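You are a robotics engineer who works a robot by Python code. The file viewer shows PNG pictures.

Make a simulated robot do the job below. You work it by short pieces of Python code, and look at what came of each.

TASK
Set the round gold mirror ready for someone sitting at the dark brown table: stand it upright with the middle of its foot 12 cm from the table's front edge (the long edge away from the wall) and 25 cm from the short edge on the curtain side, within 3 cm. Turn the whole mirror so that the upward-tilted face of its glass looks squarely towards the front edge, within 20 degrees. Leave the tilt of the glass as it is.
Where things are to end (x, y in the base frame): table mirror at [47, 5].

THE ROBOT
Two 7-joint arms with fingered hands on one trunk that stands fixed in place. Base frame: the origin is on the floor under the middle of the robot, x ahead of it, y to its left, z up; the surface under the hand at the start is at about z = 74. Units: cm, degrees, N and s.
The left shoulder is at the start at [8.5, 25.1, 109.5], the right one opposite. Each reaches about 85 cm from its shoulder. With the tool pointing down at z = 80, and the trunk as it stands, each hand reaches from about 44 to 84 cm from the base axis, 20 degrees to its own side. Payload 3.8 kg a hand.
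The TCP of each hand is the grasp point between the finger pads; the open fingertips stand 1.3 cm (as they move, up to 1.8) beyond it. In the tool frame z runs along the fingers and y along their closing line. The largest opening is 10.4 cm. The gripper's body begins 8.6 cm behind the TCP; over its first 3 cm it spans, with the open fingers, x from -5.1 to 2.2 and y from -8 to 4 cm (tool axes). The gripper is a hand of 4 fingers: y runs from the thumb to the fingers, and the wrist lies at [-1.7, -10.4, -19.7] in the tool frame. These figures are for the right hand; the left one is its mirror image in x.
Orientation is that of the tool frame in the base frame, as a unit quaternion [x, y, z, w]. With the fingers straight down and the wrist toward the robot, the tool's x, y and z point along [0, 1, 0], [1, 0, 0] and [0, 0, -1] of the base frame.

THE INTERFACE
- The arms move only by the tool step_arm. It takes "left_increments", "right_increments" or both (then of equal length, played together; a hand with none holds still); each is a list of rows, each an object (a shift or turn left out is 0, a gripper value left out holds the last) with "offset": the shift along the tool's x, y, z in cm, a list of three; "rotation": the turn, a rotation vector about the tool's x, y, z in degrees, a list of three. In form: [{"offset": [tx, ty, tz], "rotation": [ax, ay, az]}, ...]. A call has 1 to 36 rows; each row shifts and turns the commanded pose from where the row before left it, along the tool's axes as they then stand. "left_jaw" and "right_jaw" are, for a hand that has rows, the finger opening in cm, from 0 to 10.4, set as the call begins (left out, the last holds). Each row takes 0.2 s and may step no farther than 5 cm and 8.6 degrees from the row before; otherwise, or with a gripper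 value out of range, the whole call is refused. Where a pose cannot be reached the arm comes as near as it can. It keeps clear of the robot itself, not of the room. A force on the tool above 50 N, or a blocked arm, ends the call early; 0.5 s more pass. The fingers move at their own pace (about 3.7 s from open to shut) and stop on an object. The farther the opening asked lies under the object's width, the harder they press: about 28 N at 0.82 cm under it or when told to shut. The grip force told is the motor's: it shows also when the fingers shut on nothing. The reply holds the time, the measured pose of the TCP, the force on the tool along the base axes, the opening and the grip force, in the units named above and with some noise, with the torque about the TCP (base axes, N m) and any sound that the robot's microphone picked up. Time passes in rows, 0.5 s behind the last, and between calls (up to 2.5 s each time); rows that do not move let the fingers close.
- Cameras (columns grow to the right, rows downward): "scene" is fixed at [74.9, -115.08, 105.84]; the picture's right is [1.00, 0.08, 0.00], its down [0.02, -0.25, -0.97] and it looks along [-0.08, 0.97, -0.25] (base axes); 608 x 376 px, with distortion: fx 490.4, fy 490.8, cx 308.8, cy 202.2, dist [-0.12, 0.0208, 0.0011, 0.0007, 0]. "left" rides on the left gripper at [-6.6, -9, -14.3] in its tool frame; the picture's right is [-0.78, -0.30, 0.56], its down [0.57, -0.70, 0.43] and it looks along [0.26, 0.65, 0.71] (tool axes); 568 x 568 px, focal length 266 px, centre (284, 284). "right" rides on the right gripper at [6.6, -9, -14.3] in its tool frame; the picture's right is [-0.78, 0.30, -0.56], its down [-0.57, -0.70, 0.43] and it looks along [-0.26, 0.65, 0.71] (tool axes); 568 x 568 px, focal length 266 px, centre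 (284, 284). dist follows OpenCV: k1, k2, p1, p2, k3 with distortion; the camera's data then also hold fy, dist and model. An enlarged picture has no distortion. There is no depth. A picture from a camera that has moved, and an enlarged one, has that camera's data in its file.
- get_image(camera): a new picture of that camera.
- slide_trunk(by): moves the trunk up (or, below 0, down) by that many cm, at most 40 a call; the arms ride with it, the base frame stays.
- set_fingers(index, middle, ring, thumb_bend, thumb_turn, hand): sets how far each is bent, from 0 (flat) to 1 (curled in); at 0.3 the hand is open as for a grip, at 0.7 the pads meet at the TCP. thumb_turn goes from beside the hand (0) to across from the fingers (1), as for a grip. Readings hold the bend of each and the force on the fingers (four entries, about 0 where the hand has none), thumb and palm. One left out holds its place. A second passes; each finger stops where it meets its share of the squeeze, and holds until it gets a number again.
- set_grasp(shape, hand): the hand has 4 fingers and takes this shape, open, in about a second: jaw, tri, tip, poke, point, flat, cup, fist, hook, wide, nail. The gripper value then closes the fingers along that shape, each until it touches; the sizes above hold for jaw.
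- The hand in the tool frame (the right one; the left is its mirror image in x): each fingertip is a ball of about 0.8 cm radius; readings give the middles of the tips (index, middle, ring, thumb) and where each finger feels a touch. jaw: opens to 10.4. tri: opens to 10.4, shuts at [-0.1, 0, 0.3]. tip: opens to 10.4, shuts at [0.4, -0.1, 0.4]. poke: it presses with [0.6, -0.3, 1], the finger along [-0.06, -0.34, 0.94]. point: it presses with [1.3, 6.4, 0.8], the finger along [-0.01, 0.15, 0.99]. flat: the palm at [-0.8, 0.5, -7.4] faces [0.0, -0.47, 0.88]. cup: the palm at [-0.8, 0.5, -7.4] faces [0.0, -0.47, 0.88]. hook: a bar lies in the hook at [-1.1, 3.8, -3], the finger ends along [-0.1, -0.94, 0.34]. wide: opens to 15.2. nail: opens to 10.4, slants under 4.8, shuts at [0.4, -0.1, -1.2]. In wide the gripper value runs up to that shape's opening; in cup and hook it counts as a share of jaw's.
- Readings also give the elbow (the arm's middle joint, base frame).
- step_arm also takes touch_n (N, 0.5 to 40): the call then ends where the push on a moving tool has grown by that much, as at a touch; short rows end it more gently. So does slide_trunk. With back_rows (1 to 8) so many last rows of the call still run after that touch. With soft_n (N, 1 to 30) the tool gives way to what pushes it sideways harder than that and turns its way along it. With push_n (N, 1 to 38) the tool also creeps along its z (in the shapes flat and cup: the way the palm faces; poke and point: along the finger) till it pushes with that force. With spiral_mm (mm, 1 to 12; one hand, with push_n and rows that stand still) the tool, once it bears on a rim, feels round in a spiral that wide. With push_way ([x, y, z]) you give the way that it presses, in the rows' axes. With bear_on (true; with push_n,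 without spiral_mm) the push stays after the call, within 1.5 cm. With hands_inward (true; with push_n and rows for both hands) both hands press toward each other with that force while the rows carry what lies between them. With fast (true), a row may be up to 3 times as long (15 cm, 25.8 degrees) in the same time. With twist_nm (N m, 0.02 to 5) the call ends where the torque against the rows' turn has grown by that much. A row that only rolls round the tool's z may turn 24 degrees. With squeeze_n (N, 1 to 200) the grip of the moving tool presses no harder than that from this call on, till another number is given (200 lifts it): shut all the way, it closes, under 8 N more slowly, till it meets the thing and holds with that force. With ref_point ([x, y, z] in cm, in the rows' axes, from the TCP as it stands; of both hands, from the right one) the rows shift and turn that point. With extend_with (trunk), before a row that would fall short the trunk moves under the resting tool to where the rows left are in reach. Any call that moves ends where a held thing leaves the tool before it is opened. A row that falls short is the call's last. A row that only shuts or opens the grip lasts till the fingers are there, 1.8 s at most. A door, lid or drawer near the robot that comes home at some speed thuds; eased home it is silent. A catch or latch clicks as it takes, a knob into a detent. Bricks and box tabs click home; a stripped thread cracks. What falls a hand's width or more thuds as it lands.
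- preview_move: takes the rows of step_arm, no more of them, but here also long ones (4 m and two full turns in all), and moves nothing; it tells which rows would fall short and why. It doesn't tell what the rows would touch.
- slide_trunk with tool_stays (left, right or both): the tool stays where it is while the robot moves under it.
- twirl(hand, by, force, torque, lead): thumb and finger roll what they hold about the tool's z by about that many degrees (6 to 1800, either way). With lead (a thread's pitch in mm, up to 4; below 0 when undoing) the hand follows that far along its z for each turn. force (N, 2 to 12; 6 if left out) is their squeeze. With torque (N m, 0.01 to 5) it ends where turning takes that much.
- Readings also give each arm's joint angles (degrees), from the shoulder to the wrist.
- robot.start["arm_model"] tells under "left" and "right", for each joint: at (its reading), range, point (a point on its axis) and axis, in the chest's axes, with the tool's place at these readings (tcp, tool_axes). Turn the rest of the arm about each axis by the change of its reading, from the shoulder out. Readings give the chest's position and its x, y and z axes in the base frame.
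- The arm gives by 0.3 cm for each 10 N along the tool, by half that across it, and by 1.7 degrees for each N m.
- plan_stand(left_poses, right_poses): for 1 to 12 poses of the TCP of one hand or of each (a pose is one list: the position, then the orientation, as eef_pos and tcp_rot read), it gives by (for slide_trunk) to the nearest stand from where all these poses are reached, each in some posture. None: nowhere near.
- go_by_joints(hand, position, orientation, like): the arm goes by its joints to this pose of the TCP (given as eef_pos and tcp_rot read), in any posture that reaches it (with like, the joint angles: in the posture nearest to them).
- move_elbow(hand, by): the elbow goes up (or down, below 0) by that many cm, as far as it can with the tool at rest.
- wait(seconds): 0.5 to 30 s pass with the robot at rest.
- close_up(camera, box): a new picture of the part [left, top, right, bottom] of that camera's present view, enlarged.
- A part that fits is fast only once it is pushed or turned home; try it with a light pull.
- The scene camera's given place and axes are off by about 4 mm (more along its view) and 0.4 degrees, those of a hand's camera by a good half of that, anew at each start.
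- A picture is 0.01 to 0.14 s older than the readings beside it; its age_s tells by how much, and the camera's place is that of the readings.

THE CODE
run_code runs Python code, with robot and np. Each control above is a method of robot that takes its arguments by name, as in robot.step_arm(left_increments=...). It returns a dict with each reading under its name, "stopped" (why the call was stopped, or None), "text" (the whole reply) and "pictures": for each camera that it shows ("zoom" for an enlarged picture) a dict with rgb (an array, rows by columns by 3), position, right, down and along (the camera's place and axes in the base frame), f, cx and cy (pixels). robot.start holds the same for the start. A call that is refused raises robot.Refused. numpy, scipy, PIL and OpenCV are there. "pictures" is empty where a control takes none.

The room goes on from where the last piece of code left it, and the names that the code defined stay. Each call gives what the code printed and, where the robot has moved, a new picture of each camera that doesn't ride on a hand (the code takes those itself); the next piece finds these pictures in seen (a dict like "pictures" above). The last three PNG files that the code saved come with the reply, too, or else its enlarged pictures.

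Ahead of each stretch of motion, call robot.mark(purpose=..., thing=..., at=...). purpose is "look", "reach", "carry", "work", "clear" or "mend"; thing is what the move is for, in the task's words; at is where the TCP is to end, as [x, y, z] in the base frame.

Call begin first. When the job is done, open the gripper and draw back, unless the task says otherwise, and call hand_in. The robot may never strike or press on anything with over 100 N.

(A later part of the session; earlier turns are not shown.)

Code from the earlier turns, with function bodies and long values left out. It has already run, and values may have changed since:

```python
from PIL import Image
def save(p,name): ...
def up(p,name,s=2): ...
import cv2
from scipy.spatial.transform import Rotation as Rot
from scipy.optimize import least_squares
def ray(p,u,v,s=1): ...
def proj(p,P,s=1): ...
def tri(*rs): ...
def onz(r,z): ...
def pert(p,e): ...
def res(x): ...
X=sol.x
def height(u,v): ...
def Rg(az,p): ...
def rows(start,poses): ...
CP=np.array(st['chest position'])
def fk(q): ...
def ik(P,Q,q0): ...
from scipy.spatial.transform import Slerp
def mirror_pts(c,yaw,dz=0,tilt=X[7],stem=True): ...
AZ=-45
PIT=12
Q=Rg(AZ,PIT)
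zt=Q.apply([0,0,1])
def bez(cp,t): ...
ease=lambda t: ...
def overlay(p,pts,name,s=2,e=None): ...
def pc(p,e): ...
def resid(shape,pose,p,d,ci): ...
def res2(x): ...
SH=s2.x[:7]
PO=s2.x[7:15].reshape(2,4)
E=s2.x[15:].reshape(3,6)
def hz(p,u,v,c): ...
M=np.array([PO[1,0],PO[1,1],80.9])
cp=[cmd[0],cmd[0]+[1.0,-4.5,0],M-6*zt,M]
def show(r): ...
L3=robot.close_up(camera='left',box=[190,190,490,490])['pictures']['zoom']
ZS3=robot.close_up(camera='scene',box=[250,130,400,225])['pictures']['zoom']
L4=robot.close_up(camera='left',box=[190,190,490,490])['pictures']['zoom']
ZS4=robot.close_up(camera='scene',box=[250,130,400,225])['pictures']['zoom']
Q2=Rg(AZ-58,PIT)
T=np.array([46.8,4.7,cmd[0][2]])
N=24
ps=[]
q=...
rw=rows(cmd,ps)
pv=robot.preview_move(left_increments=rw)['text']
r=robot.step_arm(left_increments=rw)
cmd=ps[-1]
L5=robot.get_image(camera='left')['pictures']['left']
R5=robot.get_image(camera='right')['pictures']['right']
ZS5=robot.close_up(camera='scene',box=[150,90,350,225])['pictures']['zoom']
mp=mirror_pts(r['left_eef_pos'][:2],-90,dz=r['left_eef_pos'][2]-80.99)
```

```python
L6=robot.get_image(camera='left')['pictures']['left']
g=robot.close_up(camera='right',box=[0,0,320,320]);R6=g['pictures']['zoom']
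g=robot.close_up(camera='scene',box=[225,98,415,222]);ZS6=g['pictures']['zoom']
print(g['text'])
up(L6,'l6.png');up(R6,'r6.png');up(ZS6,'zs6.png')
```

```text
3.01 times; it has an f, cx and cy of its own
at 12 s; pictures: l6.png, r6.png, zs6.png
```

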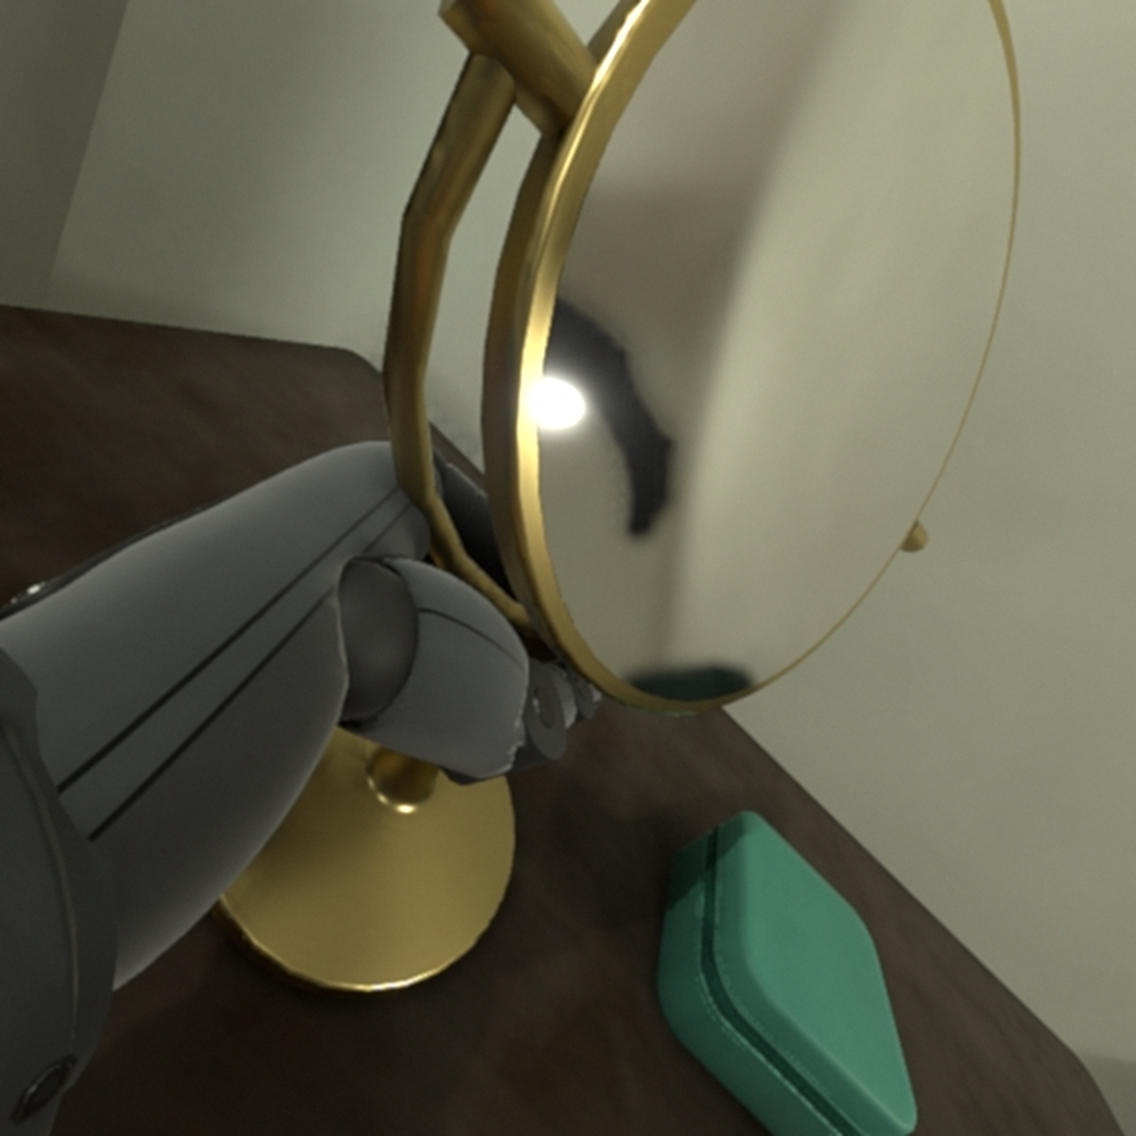

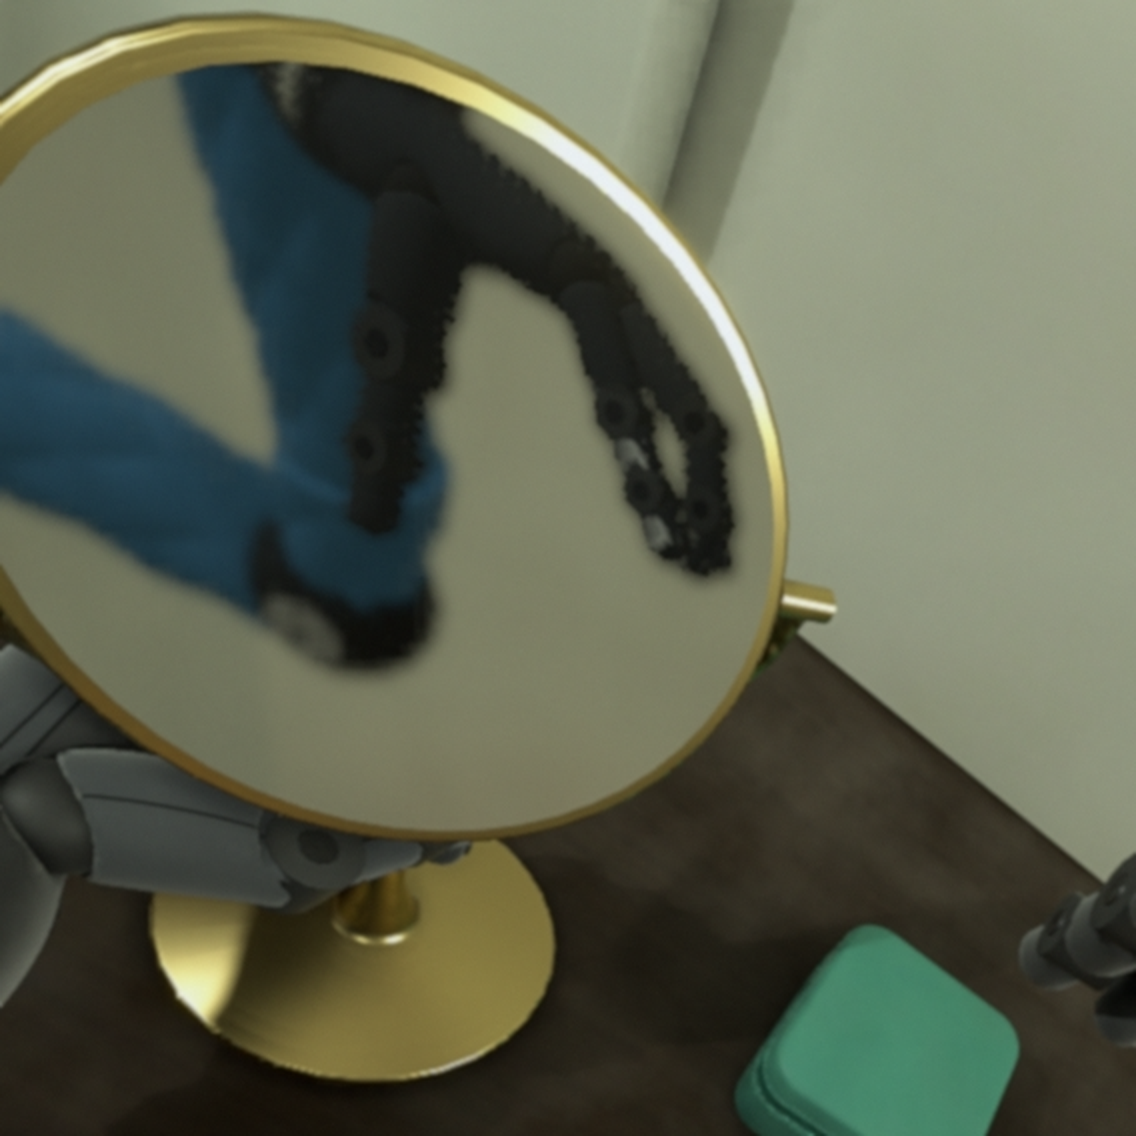

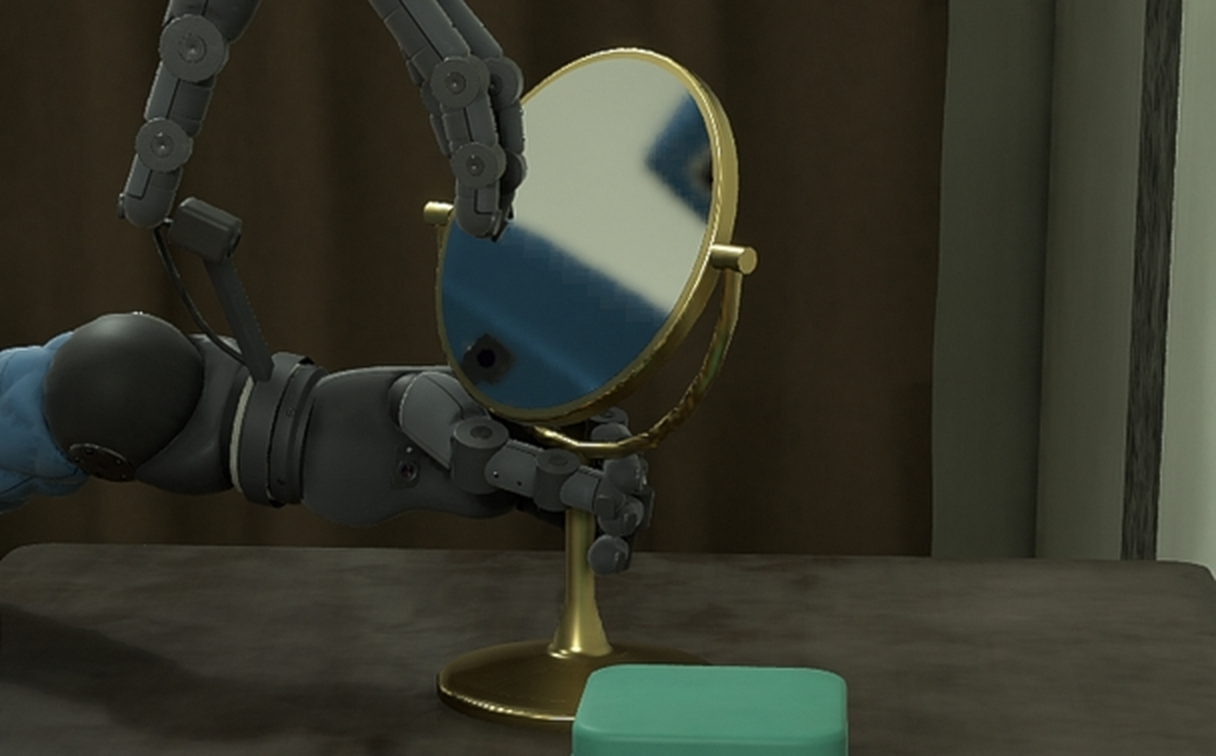

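```python
ob=[(0,ZS6,dict(foot=[(437,683),(500,710)],rim=[(630,57),(680,85),(708,140),(712,200),(697,265),(660,335),(600,390),(535,409),(480,390),(450,340),(442,280),(560,77)],base=(580,650),pr=(748,260),pl=(427,212),stem=[(578.5,520),(579.5,590)])),
(1,L6,dict(foot=[(503,777),(515,840),(498,910),(440,970),(370,987),(300,973),(245,932),(220,895)],rim=[(695,2),(610,125),(560,290),(540,470),(555,590),(600,665),(680,701),(760,685),(850,612),(940,470),(1000,300),(1015,140),(990,5)],base=(402,777),pr=(916,538))),
(2,R6,dict(foot=[(151,915),(170,985),(240,1046),(380,1080),(480,1054),(540,995),(555,940),(540,885),(500,843)],rim=[(2,183),(110,98),(270,62),(430,92),(600,195),(720,335),(772,500),(750,650),(670,755),(560,815),(440,830),(300,805),(150,728),(40,620)],base=(376,912),pr=(832,605)))]
def fit(ob,x0):
    def f(x):
        o=[]
        for ci,p,d in ob:o+=resid(SH,x,pc(p,E[ci]),d,ci)
        return np.array(o)
    s=least_squares(f,x0);print(s.x,s.cost,len(s.fun));return s.x
P6=fit(ob,[65.5,2.5,-48,25,0,0,0])
Qm=Rot.from_quat(r['left_tcp_rot']);Pm=np.array(r['left_eef_pos'])
Rl=Rot.from_rotvec(np.radians([P6[5],P6[6],0]));c=np.array([P6[0],P6[1],81])
for z in(78,80,82,84): print(z,Qm.inv().apply(c+Rl.apply([0,0,z-81])+[0,0,P6[4]]-Pm))
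mp=Rl.apply(mirror_pts(P6[:2],P6[2],tilt=P6[3])-c)+c+[0,0,P6[4]]
print(mp[122:182,2].min(),mp[122:182,2].max())
print(Qm.inv().apply(mp[60:120:4]-Pm))
overlay(pc(L6,E[1]),mp,'l6.png')
```

```text
[ 65.75   2.58 -44.07  24.18   0.17   1.3   -0.27] 80.24636235627591 81
78 [ 5.04  0.58 -1.04]
80 [ 3.08  0.54 -1.42]
82 [ 1.12  0.5  -1.81]
84 [-0.84  0.45 -2.2 ]
74.64246953418869 74.920823391609
[[-11.39   0.58   4.57]
 [ -9.54   0.61   4.73]
 [ -7.71   0.63   4.51]
 [ -5.96   0.63   3.9 ]
 [ -4.39   0.61   2.93]
 [ -3.05   0.58   1.65]
 [ -2.01   0.53   0.12]
 [ -1.32   0.47  -1.59]
 [ -1.01   0.41  -3.41]
 [ -1.09   0.33  -5.26]
 [ -1.56   0.26  -7.05]
 [ -2.39   0.18  -8.69]
 [ -3.56   0.11 -10.13]
 [ -5.     0.04 -11.28]
 [ -6.66  -0.01 -12.11]]
at 12 s; pictures: l6.png
```

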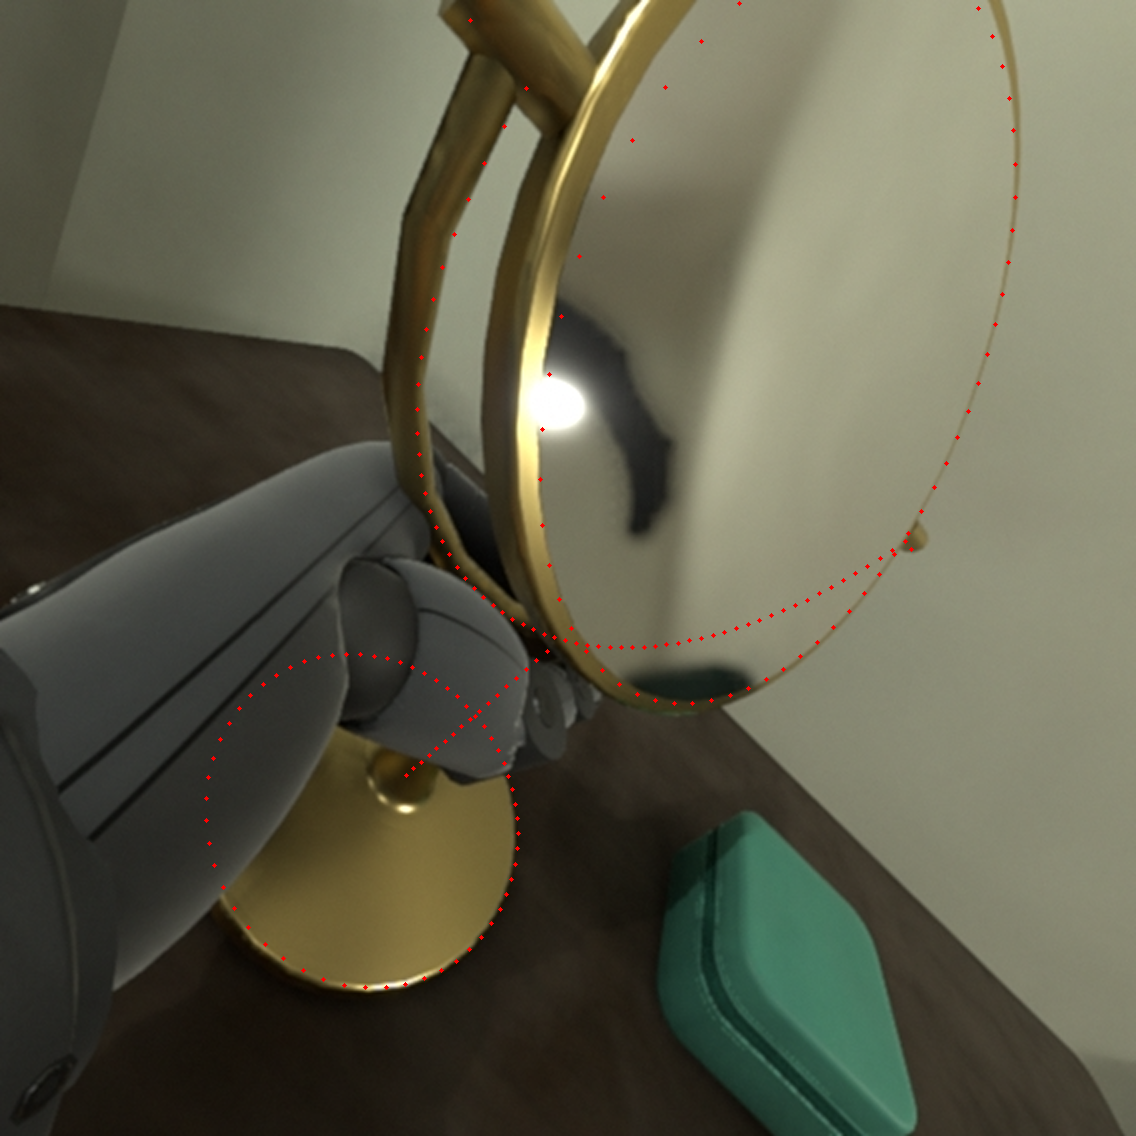

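```python
H=robot.close_up(camera='scene',box=[200,45,350,140])['pictures']['zoom'];Hc=pc(H,E[0])
Pr=np.array(r['right_eef_pos']);Qr=Rot.from_quat(r['right_tcp_rot'])
im=np.asarray(H['rgb']).astype(float);im=(255*(im/255)**.6).astype(np.uint8)
im=cv2.resize(im,None,fx=2,fy=2,interpolation=cv2.INTER_CUBIC)
for y in range(-8,9,2):
    for z in range(-14,3,2):
        u,v=proj(Hc,Pr+Qr.apply([-4,y,z]),2)[0];cv2.circle(im,(int(u),int(v)),2,(255,255,0),-1)
        if y==8: cv2.putText(im,str(z),(int(u)+8,int(v)),0,.5,(255,255,0))
        if z==0: cv2.putText(im,str(y),(int(u),int(v)+22),0,.5,(255,255,0))
for P in r['right_fingertips']+[[-.8,.5,-7.4]]:
    u,v=proj(Hc,Pr+Qr.apply(P),2)[0];cv2.circle(im,(int(u),int(v)),3,(255,0,0),-1)
Image.fromarray(im).save('h.png')
H2=robot.close_up(camera='scene',box=[245,143,346,206])['pictures']['zoom']
im=np.asarray(H2['rgb']).astype(float);im=(255*(im/255)**.6).astype(np.uint8)
Image.fromarray(cv2.resize(im,None,fx=2,fy=2,interpolation=cv2.INTER_CUBIC)).save('h2.png')
```

```text
at 12 s; pictures: h.png, h2.png
```

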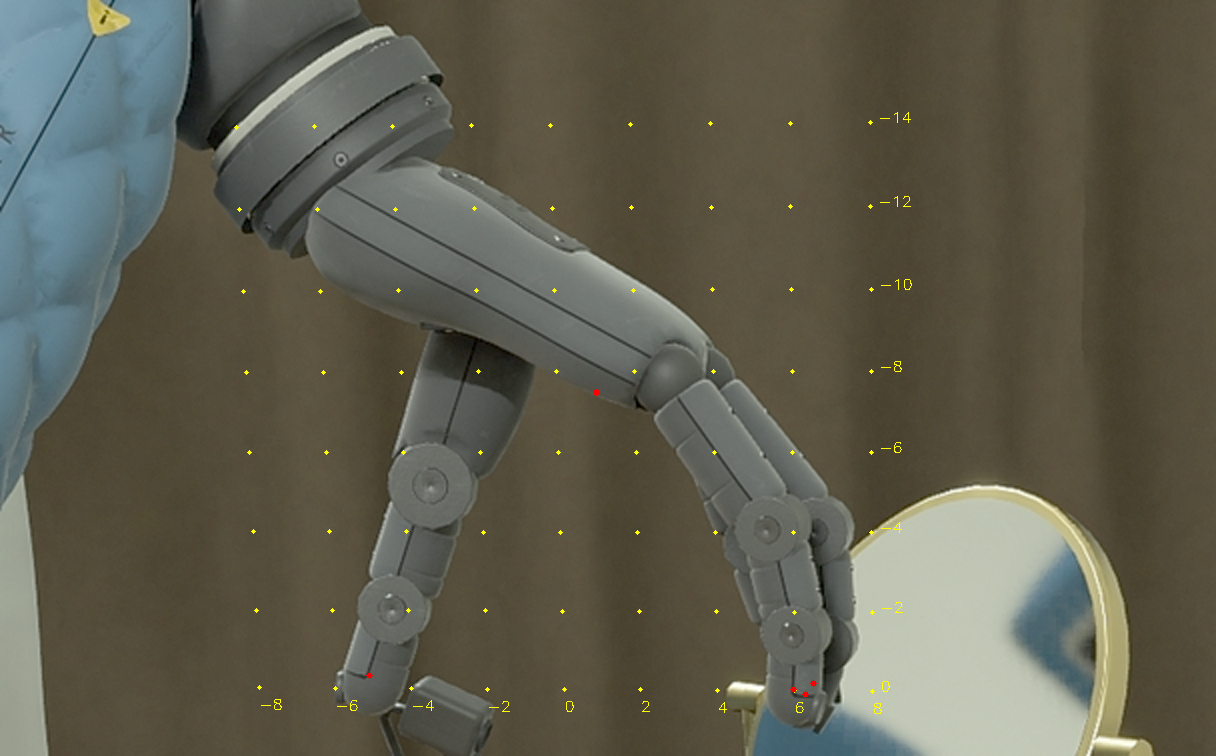

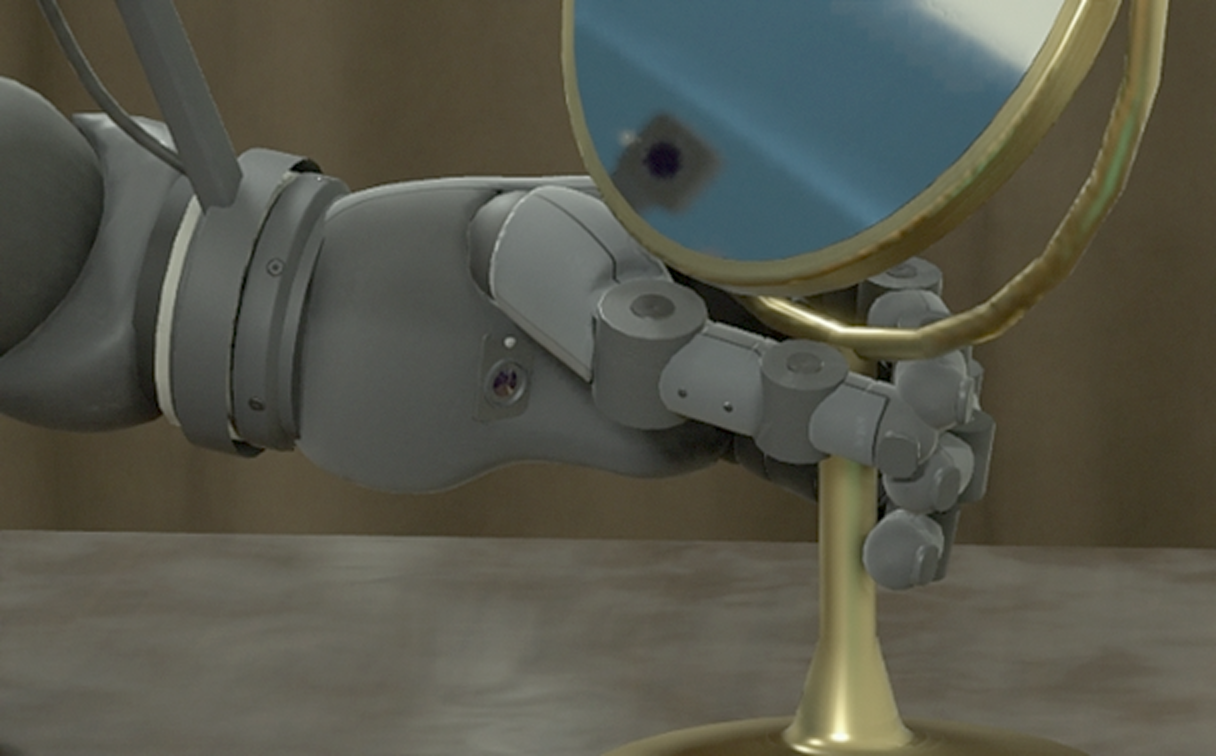

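```python
Q3=Rg(-47,0);stem=np.array([65.78,2.70,81.2]);G=stem-Q3.apply([0,.7,-6.0])
robot.mark(purpose='mend',thing='table mirror',at=[float(v) for v in G])
r=robot.move_elbow(hand='left',by=5);show(r)
def forearm(q):
    pts=fk(q)[2];a,b=pts[4],pts[5];d=(b-a)/np.linalg.norm(b-a);a=a-9.5*d
    Ls=np.linspace(a,b,30);Ls=Ls[(Ls[:,0]>32)&(Ls[:,1]<33)];return Ls[:,2].min()-3.7 if len(Ls) else None
q,e=ik(G,Q3,np.array(r['left_joint angles']));print(q,e,fk(q)[2][3],forearm(q))
```

```text
None
t: 13.4
left_eef_pos: [66.78, 0.79, 82.91]
left_tcp_rot: [0.303, 0.714, -0.247, 0.58]
left_contact_force: [-0.4, 0.2, -6.5]
left_torque: [-0.14, -0.07, -0.01]
left_grip_width: 0.14
left_grasp_force: 28.2
left_shape: jaw
left_bend: [0.71, 0.71, 0.71, 0.74, 1.0]
left_finger forces: [0.0, 0.1, 1.1, 0.1, 2.5, 1.3]
left_fingertips: [[-0.71, 0.63, 0.35], [1.13, 0.69, 0.16], [2.94, 0.57, -0.18], [0.18, -0.01, 0.02]]
left_touch: [-, -, [3.17, 0.78, -1.11], [0.17, -0.11, -2.08]]
left_joint angles: [45.2, 16.9, -60.0, 92.7, -34.2, -51.9, 156.6]
left_elbow: [27.97, 31.99, 84.67]
trunk travel left (down, up): [-24.8, 50.8]
chest position: [7.22, 0.01, 109.61]
[ 32.46  -4.3  -33.5   72.07 -73.85 -23.4  172.  ] 0.01898660527715539 [23.06 21.07 80.84] 74.78692607808755
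at 13 s; pictures: scene
```

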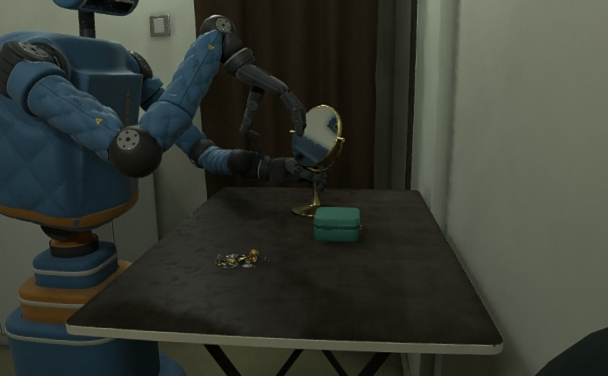

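```python
q0=np.array(r['left_joint angles']);cur=(np.array(r['left_eef_pos']),Rot.from_quat(r['left_tcp_rot']))
off=np.array([0,.7,-6.0]);Tg=np.array([46.8,4.7,81.2])
CP0=CP.copy()
for dz in (0,6):
 CP=CP0+[0,0,dz]
 for az in(-25,-35,-47,-60,-75):
  for pit in(0,4):
    q,e=ik(cur[0],cur[1],q0);fa=[];j7=[];j6=[];es=[]
    Qa=Rg(az,pit);Ga=stem-Qa.apply(off);sl=Slerp([0,1],Rot.concatenate([cur[1],Qa]))
    path=[(cur[0]+(Ga-cur[0])*t,sl(t)) for t in np.linspace(.2,1,5)]
    path+=[(stem+(Tg-stem)*t-Rg(az-46*t,pit).apply(off),Rg(az-46*t,pit)) for t in np.linspace(.125,1,8)]
    path+=[(path[-1][0]-path[-1][1].apply([0,0,d]),path[-1][1]) for d in(5,10,15)]
    for i,(P,QQ) in enumerate(path):
        q,e=ik(P,QQ,q);fa.append(forearm(q) or 99);j7.append(q[6]);es.append(e)
        if i==4:qa=q
        if i==12:qb=q
    print(dz,az,pit,'clear',round(min(fa),1),'j7max',round(max(j7)),'err',round(max(es),2),qa.round(),qb.round(),q.round())
CP=CP0
```

```text
0 -25 0 clear 74.4 j7max 172 err 1.47 [ 32. -18. -24.  65. -90. -41. 172.] [ 11.  22. -44. 112. -48. -15. 154.] [-12.  33. -17. 122. -47.   4. 158.]
0 -25 4 clear 75.0 j7max 172 err 0.09 [ 34. -17. -27.  62. -87. -44. 172.] [ 13.  25. -47. 114. -40. -20. 146.] [-10.  41. -22. 126. -40.  -4. 154.]
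0 -35 0 clear 74.2 j7max 172 err 0.54 [ 30. -16. -22.  69. -90. -28. 172.] [ 17.  29. -47. 111. -42.  -7. 156.] [ -3.  41. -21. 116. -36.  13. 157.]
0 -35 4 clear 75.3 j7max 172 err 0.0 [ 39.  -3. -46.  69. -66. -46. 172.] [ 25.  35. -58. 113. -47. -16. 165.] [ -1.  46. -24. 119. -46.   7. 168.]
0 -47 0 clear 74.4 j7max 172 err 0.01 [ 32.  -4. -33.  72. -74. -23. 172.] [ 23.  34. -51. 108. -47.   5. 168.] [ 10.  45. -27. 105. -36.  27. 163.]
0 -47 4 clear 76.2 j7max 172 err 0.0 [ 41.   5. -52.  74. -57. -37. 172.] [ 29.  38. -58. 110. -48.  -1. 171.] [ 12.  50. -31. 109. -37.  22. 166.]
0 -60 0 clear 75.2 j7max 172 err 0.0 [ 36.   4. -39.  74. -63. -13. 172.] [ 27.  35. -50. 102. -46.  21. 171.] [ 25.  44. -36.  92. -35.  43. 166.]
0 -60 4 clear 76.8 j7max 172 err 0.0 [ 43.  11. -53.  76. -52. -23. 172.] [ 33.  38. -57. 104. -44.  16. 170.] [ 29.  49. -42.  95. -32.  39. 165.]
0 -75 0 clear 75.8 j7max 172 err 0.0 [ 39.  10. -42.  72. -50.   4. 166.] [ 34.  34. -52.  94. -43.  40. 171.] [ 41.  37. -45.  72. -35.  64. 167.]
0 -75 4 clear 76.8 j7max 169 err 0.0 [ 44.  15. -51.  74. -43.  -3. 166.] [ 40.  38. -60.  95. -39.  35. 168.] [ 46.  42. -53.  76. -31.  59. 164.]
6 -25 0 clear 75.8 j7max 172 err 4.3 [ 30. -18. -23.  63. -90. -38. 172.] [ -3.   1. -21. 100. -86.  13. 172.] [-15.  11.  -3. 110. -70.  28. 167.]
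6 -25 4 clear 76.8 j7max 172 err 2.94 [ 31. -18. -23.  60. -90. -39. 172.] [  7.  17. -39. 103. -64.  -7. 163.] [-13.  26. -14. 114. -59.  12. 162.]
6 -35 0 clear 75.8 j7max 172 err 3.35 [ 28. -16. -20.  65. -90. -26. 172.] [  3.  12. -27.  99. -75.  16. 172.] [ -7.  22.  -8. 104. -61.  32. 167.]
6 -35 4 clear 76.8 j7max 172 err 2.0 [ 29. -16. -21.  63. -90. -27. 172.] [ 11.  23. -42. 101. -60.   1. 165.] [ -5.  34. -18. 108. -51.  20. 162.]
6 -47 0 clear 75.8 j7max 172 err 2.44 [ 27. -14. -17.  67. -90. -10. 172.] [  9.  17. -30.  96. -69.  26. 172.] [  4.  28. -13.  94. -55.  43. 168.]
6 -47 4 clear 76.8 j7max 172 err 1.15 [ 28. -13. -19.  65. -90. -12. 172.] [ 15.  25. -41.  98. -62.  16. 170.] [  7.  37. -22.  98. -49.  34. 165.]
6 -60 0 clear 75.8 j7max 172 err 0.01 [ 29. -18.  -3.  60. -68.  15. 141.] [ 15.  20. -31.  91. -64.  40. 172.] [ 18.  29. -20.  79. -53.  58. 167.]
6 -60 4 clear 76.8 j7max 172 err 0.01 [ 29. -12. -12.  63. -73.   7. 152.] [ 20.  26. -40.  93. -59.  32. 170.] [ 21.  36. -28.  84. -48.  50. 166.]
6 -75 0 clear 75.8 j7max 172 err 0.01 [ 34.  -4. -20.  57. -60.  21. 154.] [ 25.  22. -37.  82. -57.  54. 170.] [ 37.  26. -31.  57. -50.  75. 163.]
6 -75 4 clear 76.8 j7max 172 err 0.0 [ 35.   1. -29.  60. -59.  15. 158.] [ 28.  26. -43.  84. -55.  49. 168.] [ 38.  30. -37.  63. -47.  70. 163.]
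at 13 s; pictures: none, as the robot has not moved
```

```python
AZ3=-65;PIT3=4;N=9;ps=[]
o0=np.array([0,.48,-2.03]);s0=cur[0]+cur[1].apply(o0);stem=np.array([65.78,2.70,81.1]);print(s0)
zc=cur[1].apply([0,0,1]);az0=np.degrees(np.arctan2(zc[1],zc[0]));p0=-np.degrees(np.arcsin(zc[2]));print(az0,p0)
for i in range(1,N+1):
    t=i/N;a=ease(min(1,t/.55));b=ease(np.clip((t-.2)/.8,0,1))
    QQ=Rg(az0+(AZ3-az0)*b,p0+(PIT3-p0)*ease(t))
    ps.append((s0+(stem-s0)*a-QQ.apply(o0+(off-o0)*b),QQ))
rw=rows(cur,ps);pv=robot.preview_move(left_increments=rw)['text'];print(pv)
assert 'every row is in reach' in pv
robot.mark(purpose='mend',thing='table mirror',at=[float(v) for v in ps[-1][0]])
r=robot.step_arm(left_increments=rw,left_jaw=1.0);cmd=ps[-1];show(r);print(cmd[0])
def look(mp,box=[225,98,415,222],tag='a'):
    global La,Ra,Za
    La=robot.get_image(camera='left')['pictures']['left']
    Ra=robot.get_image(camera='right')['pictures']['right']
    Za=robot.close_up(camera='scene',box=box)['pictures']['zoom']
    overlay(pc(La,E[1]),mp,'l'+tag+'.png');overlay(pc(Ra,E[2]),mp,'r'+tag+'.png');overlay(pc(Za,E[0]),mp,'z'+tag+'.png')
look(mirror_pts(stem[:2],-45))
```

```text
[65.75  2.55 83.32]
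-46.062214174700955 11.79423365781904
every row is in reach
left fingertips at the last pose, as now bent (base frame): [[68.4, -3.1, 81.4], [68.4, -2.8, 79.6], [68.1, -2.5, 77.8], [67.7, -3.0, 80.5]]
None
t: 16.2
left_eef_pos: [67.53, -3.02, 80.64]
left_tcp_rot: [0.394, 0.618, -0.368, 0.573]
left_contact_force: [-0.8, 0.2, 0.1]
left_torque: [0.0, 0.01, -0.01]
left_grip_width: 0.92
left_grasp_force: 0.0
left_shape: jaw
left_bend: [0.67, 0.66, 0.66, 0.67, 1.0]
left_finger forces: [0.0, 0.0, 0.0, 0.0, 0.0, 0.0]
left_fingertips: [[-0.76, 1.23, 0.43], [1.1, 1.34, 0.42], [3.08, 1.25, -0.03], [-0.01, -1.39, 0.24]]
left_joint angles: [39.6, 11.0, -46.9, 77.7, -41.1, -14.1, 157.0]
left_elbow: [26.26, 29.09, 82.91]
left joints allow a turn about the tool's z of: [10.0, -150.0]
trunk travel left (down, up): [-24.8, 50.8]
chest position: [7.16, -0.01, 109.61]
[67.68 -3.02 80.68]
at 16 s; pictures: scene, la.png, ra.png, za.png
```

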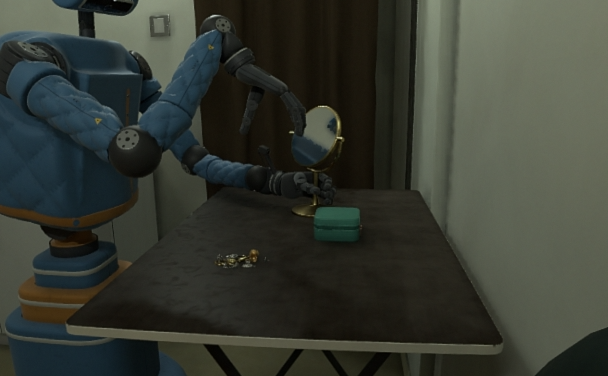

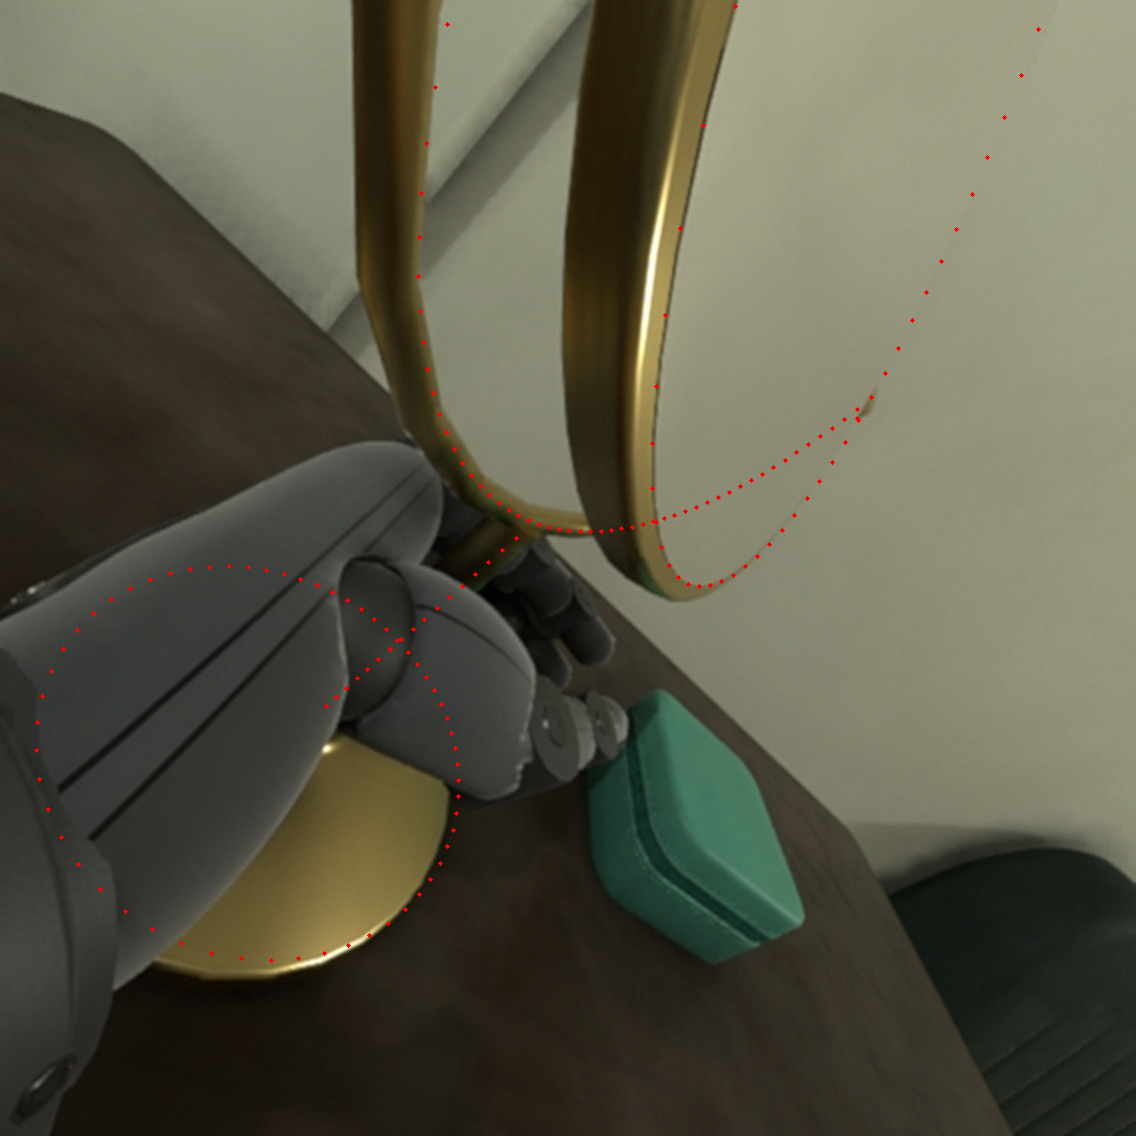

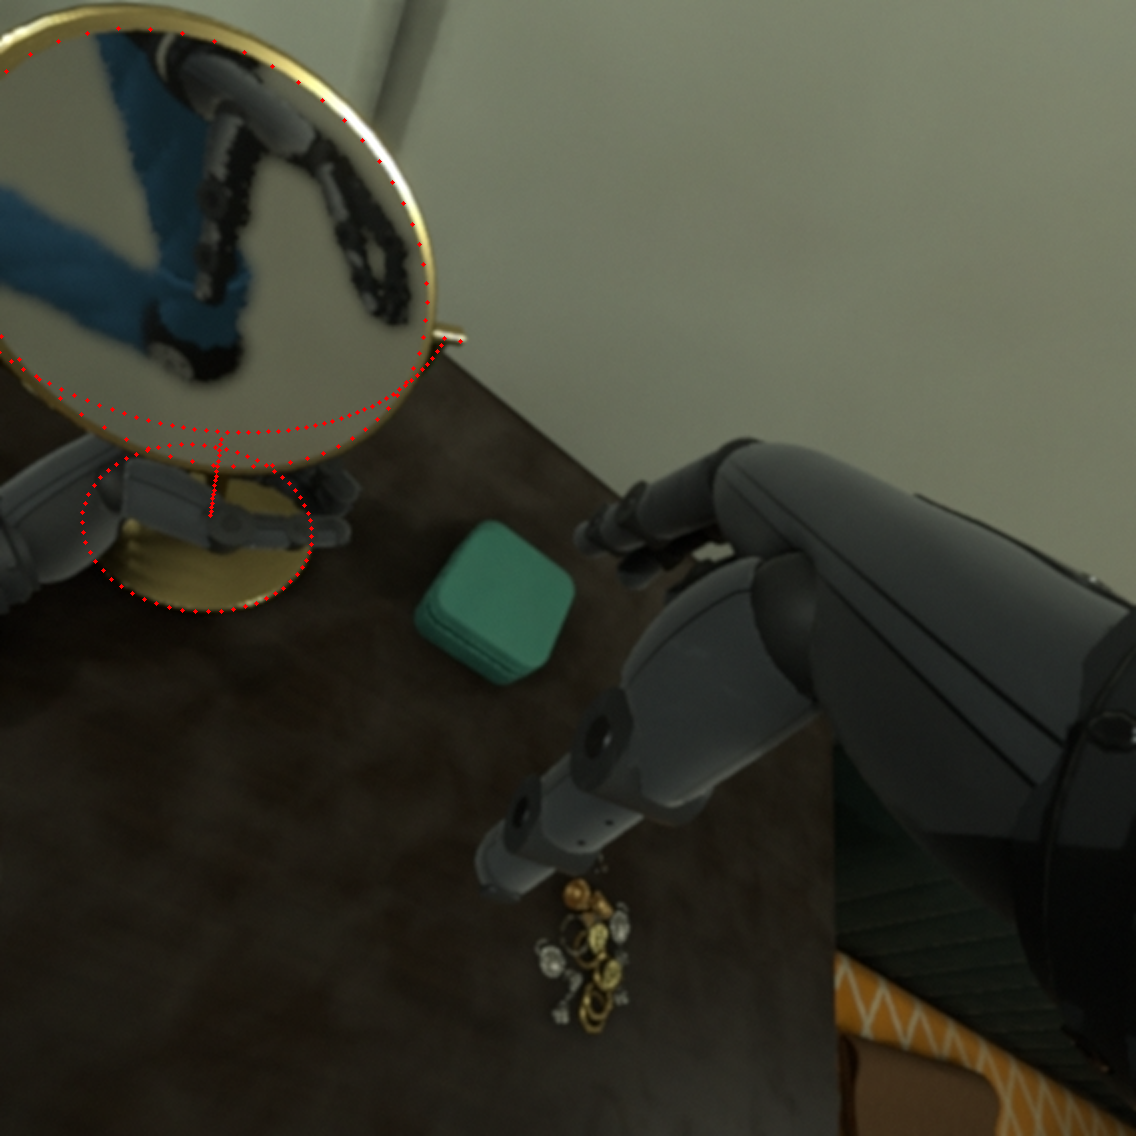

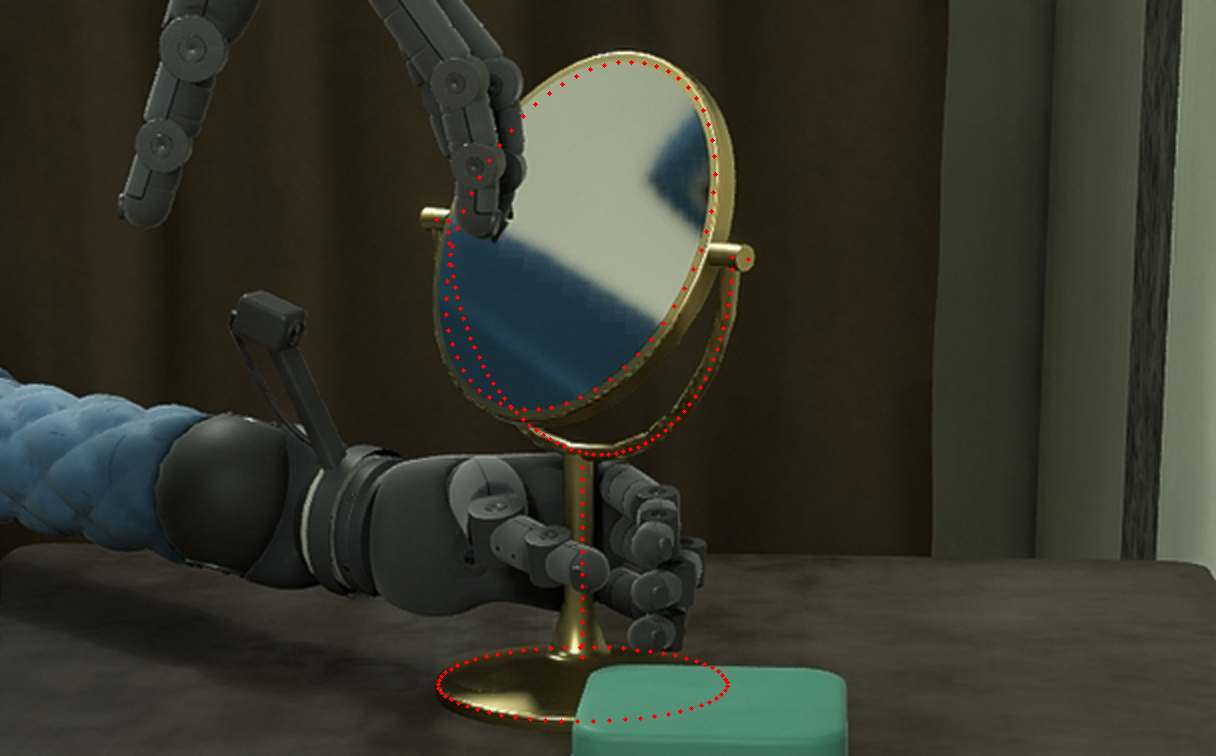

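```python
r=robot.set_fingers(hand='left',thumb_bend=.28,index=.85,middle=.85,ring=.85);show(r)
```

```text
None
t: 17.5
left_eef_pos: [67.54, -3.02, 80.66]
left_tcp_rot: [0.394, 0.618, -0.368, 0.573]
left_contact_force: [0.2, -1.0, -0.2]
left_mean force: [-0.16, -0.09, -0.14]
left_torque: [0.05, 0.03, 0.04]
left_grip_width: 3.86
left_grasp_force: 0.1
left_shape: fingers
left_bend: [0.79, 0.82, 0.81, 0.08, 1.0]
left_finger forces: [0.1, 0.0, 0.0, 0.0, 0.0, 0.0]
left_fingertips: [[-0.61, -1.17, -1.25], [1.05, -1.16, -1.92], [2.92, -1.42, -1.98], [0.85, -6.09, -0.04]]
left_joint angles: [39.6, 11.0, -46.8, 77.7, -41.1, -14.1, 157.0]
left_elbow: [26.26, 29.09, 82.91]
trunk travel left (down, up): [-24.8, 50.8]
chest position: [7.16, -0.01, 109.61]
at 17 s; pictures: scene
```

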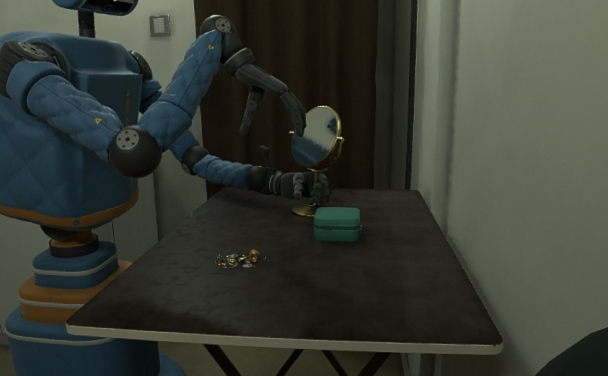

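```python
r=robot.set_fingers(hand='left',index=1,middle=1,ring=1);show(r)
look(mirror_pts(stem[:2],-45),box=[255,140,375,220])
```

```text
None
t: 18.8
left_eef_pos: [67.54, -3.02, 80.65]
left_tcp_rot: [0.394, 0.618, -0.368, 0.572]
left_contact_force: [0.2, 0.0, -0.3]
left_mean force: [-0.06, -0.17, 0.04]
left_torque: [-0.01, -0.01, -0.01]
left_grip_width: 3.92
left_grasp_force: 0.5
left_shape: fingers
left_bend: [0.88, 0.93, 0.93, 0.37, 1.0]
left_finger forces: [0.0, 0.0, 0.2, 0.0, 0.1, 0.0]
left_fingertips: [[-0.64, -1.65, -3.05], [1.13, -1.6, -4.36], [2.95, -2.11, -4.7], [0.69, -6.12, -0.07]]
left_joint angles: [39.6, 11.0, -46.8, 77.7, -41.1, -14.0, 157.0]
left_elbow: [26.26, 29.09, 82.91]
trunk travel left (down, up): [-24.8, 50.8]
chest position: [7.16, -0.01, 109.61]
at 19 s; pictures: scene, la.png, ra.png, za.png
```

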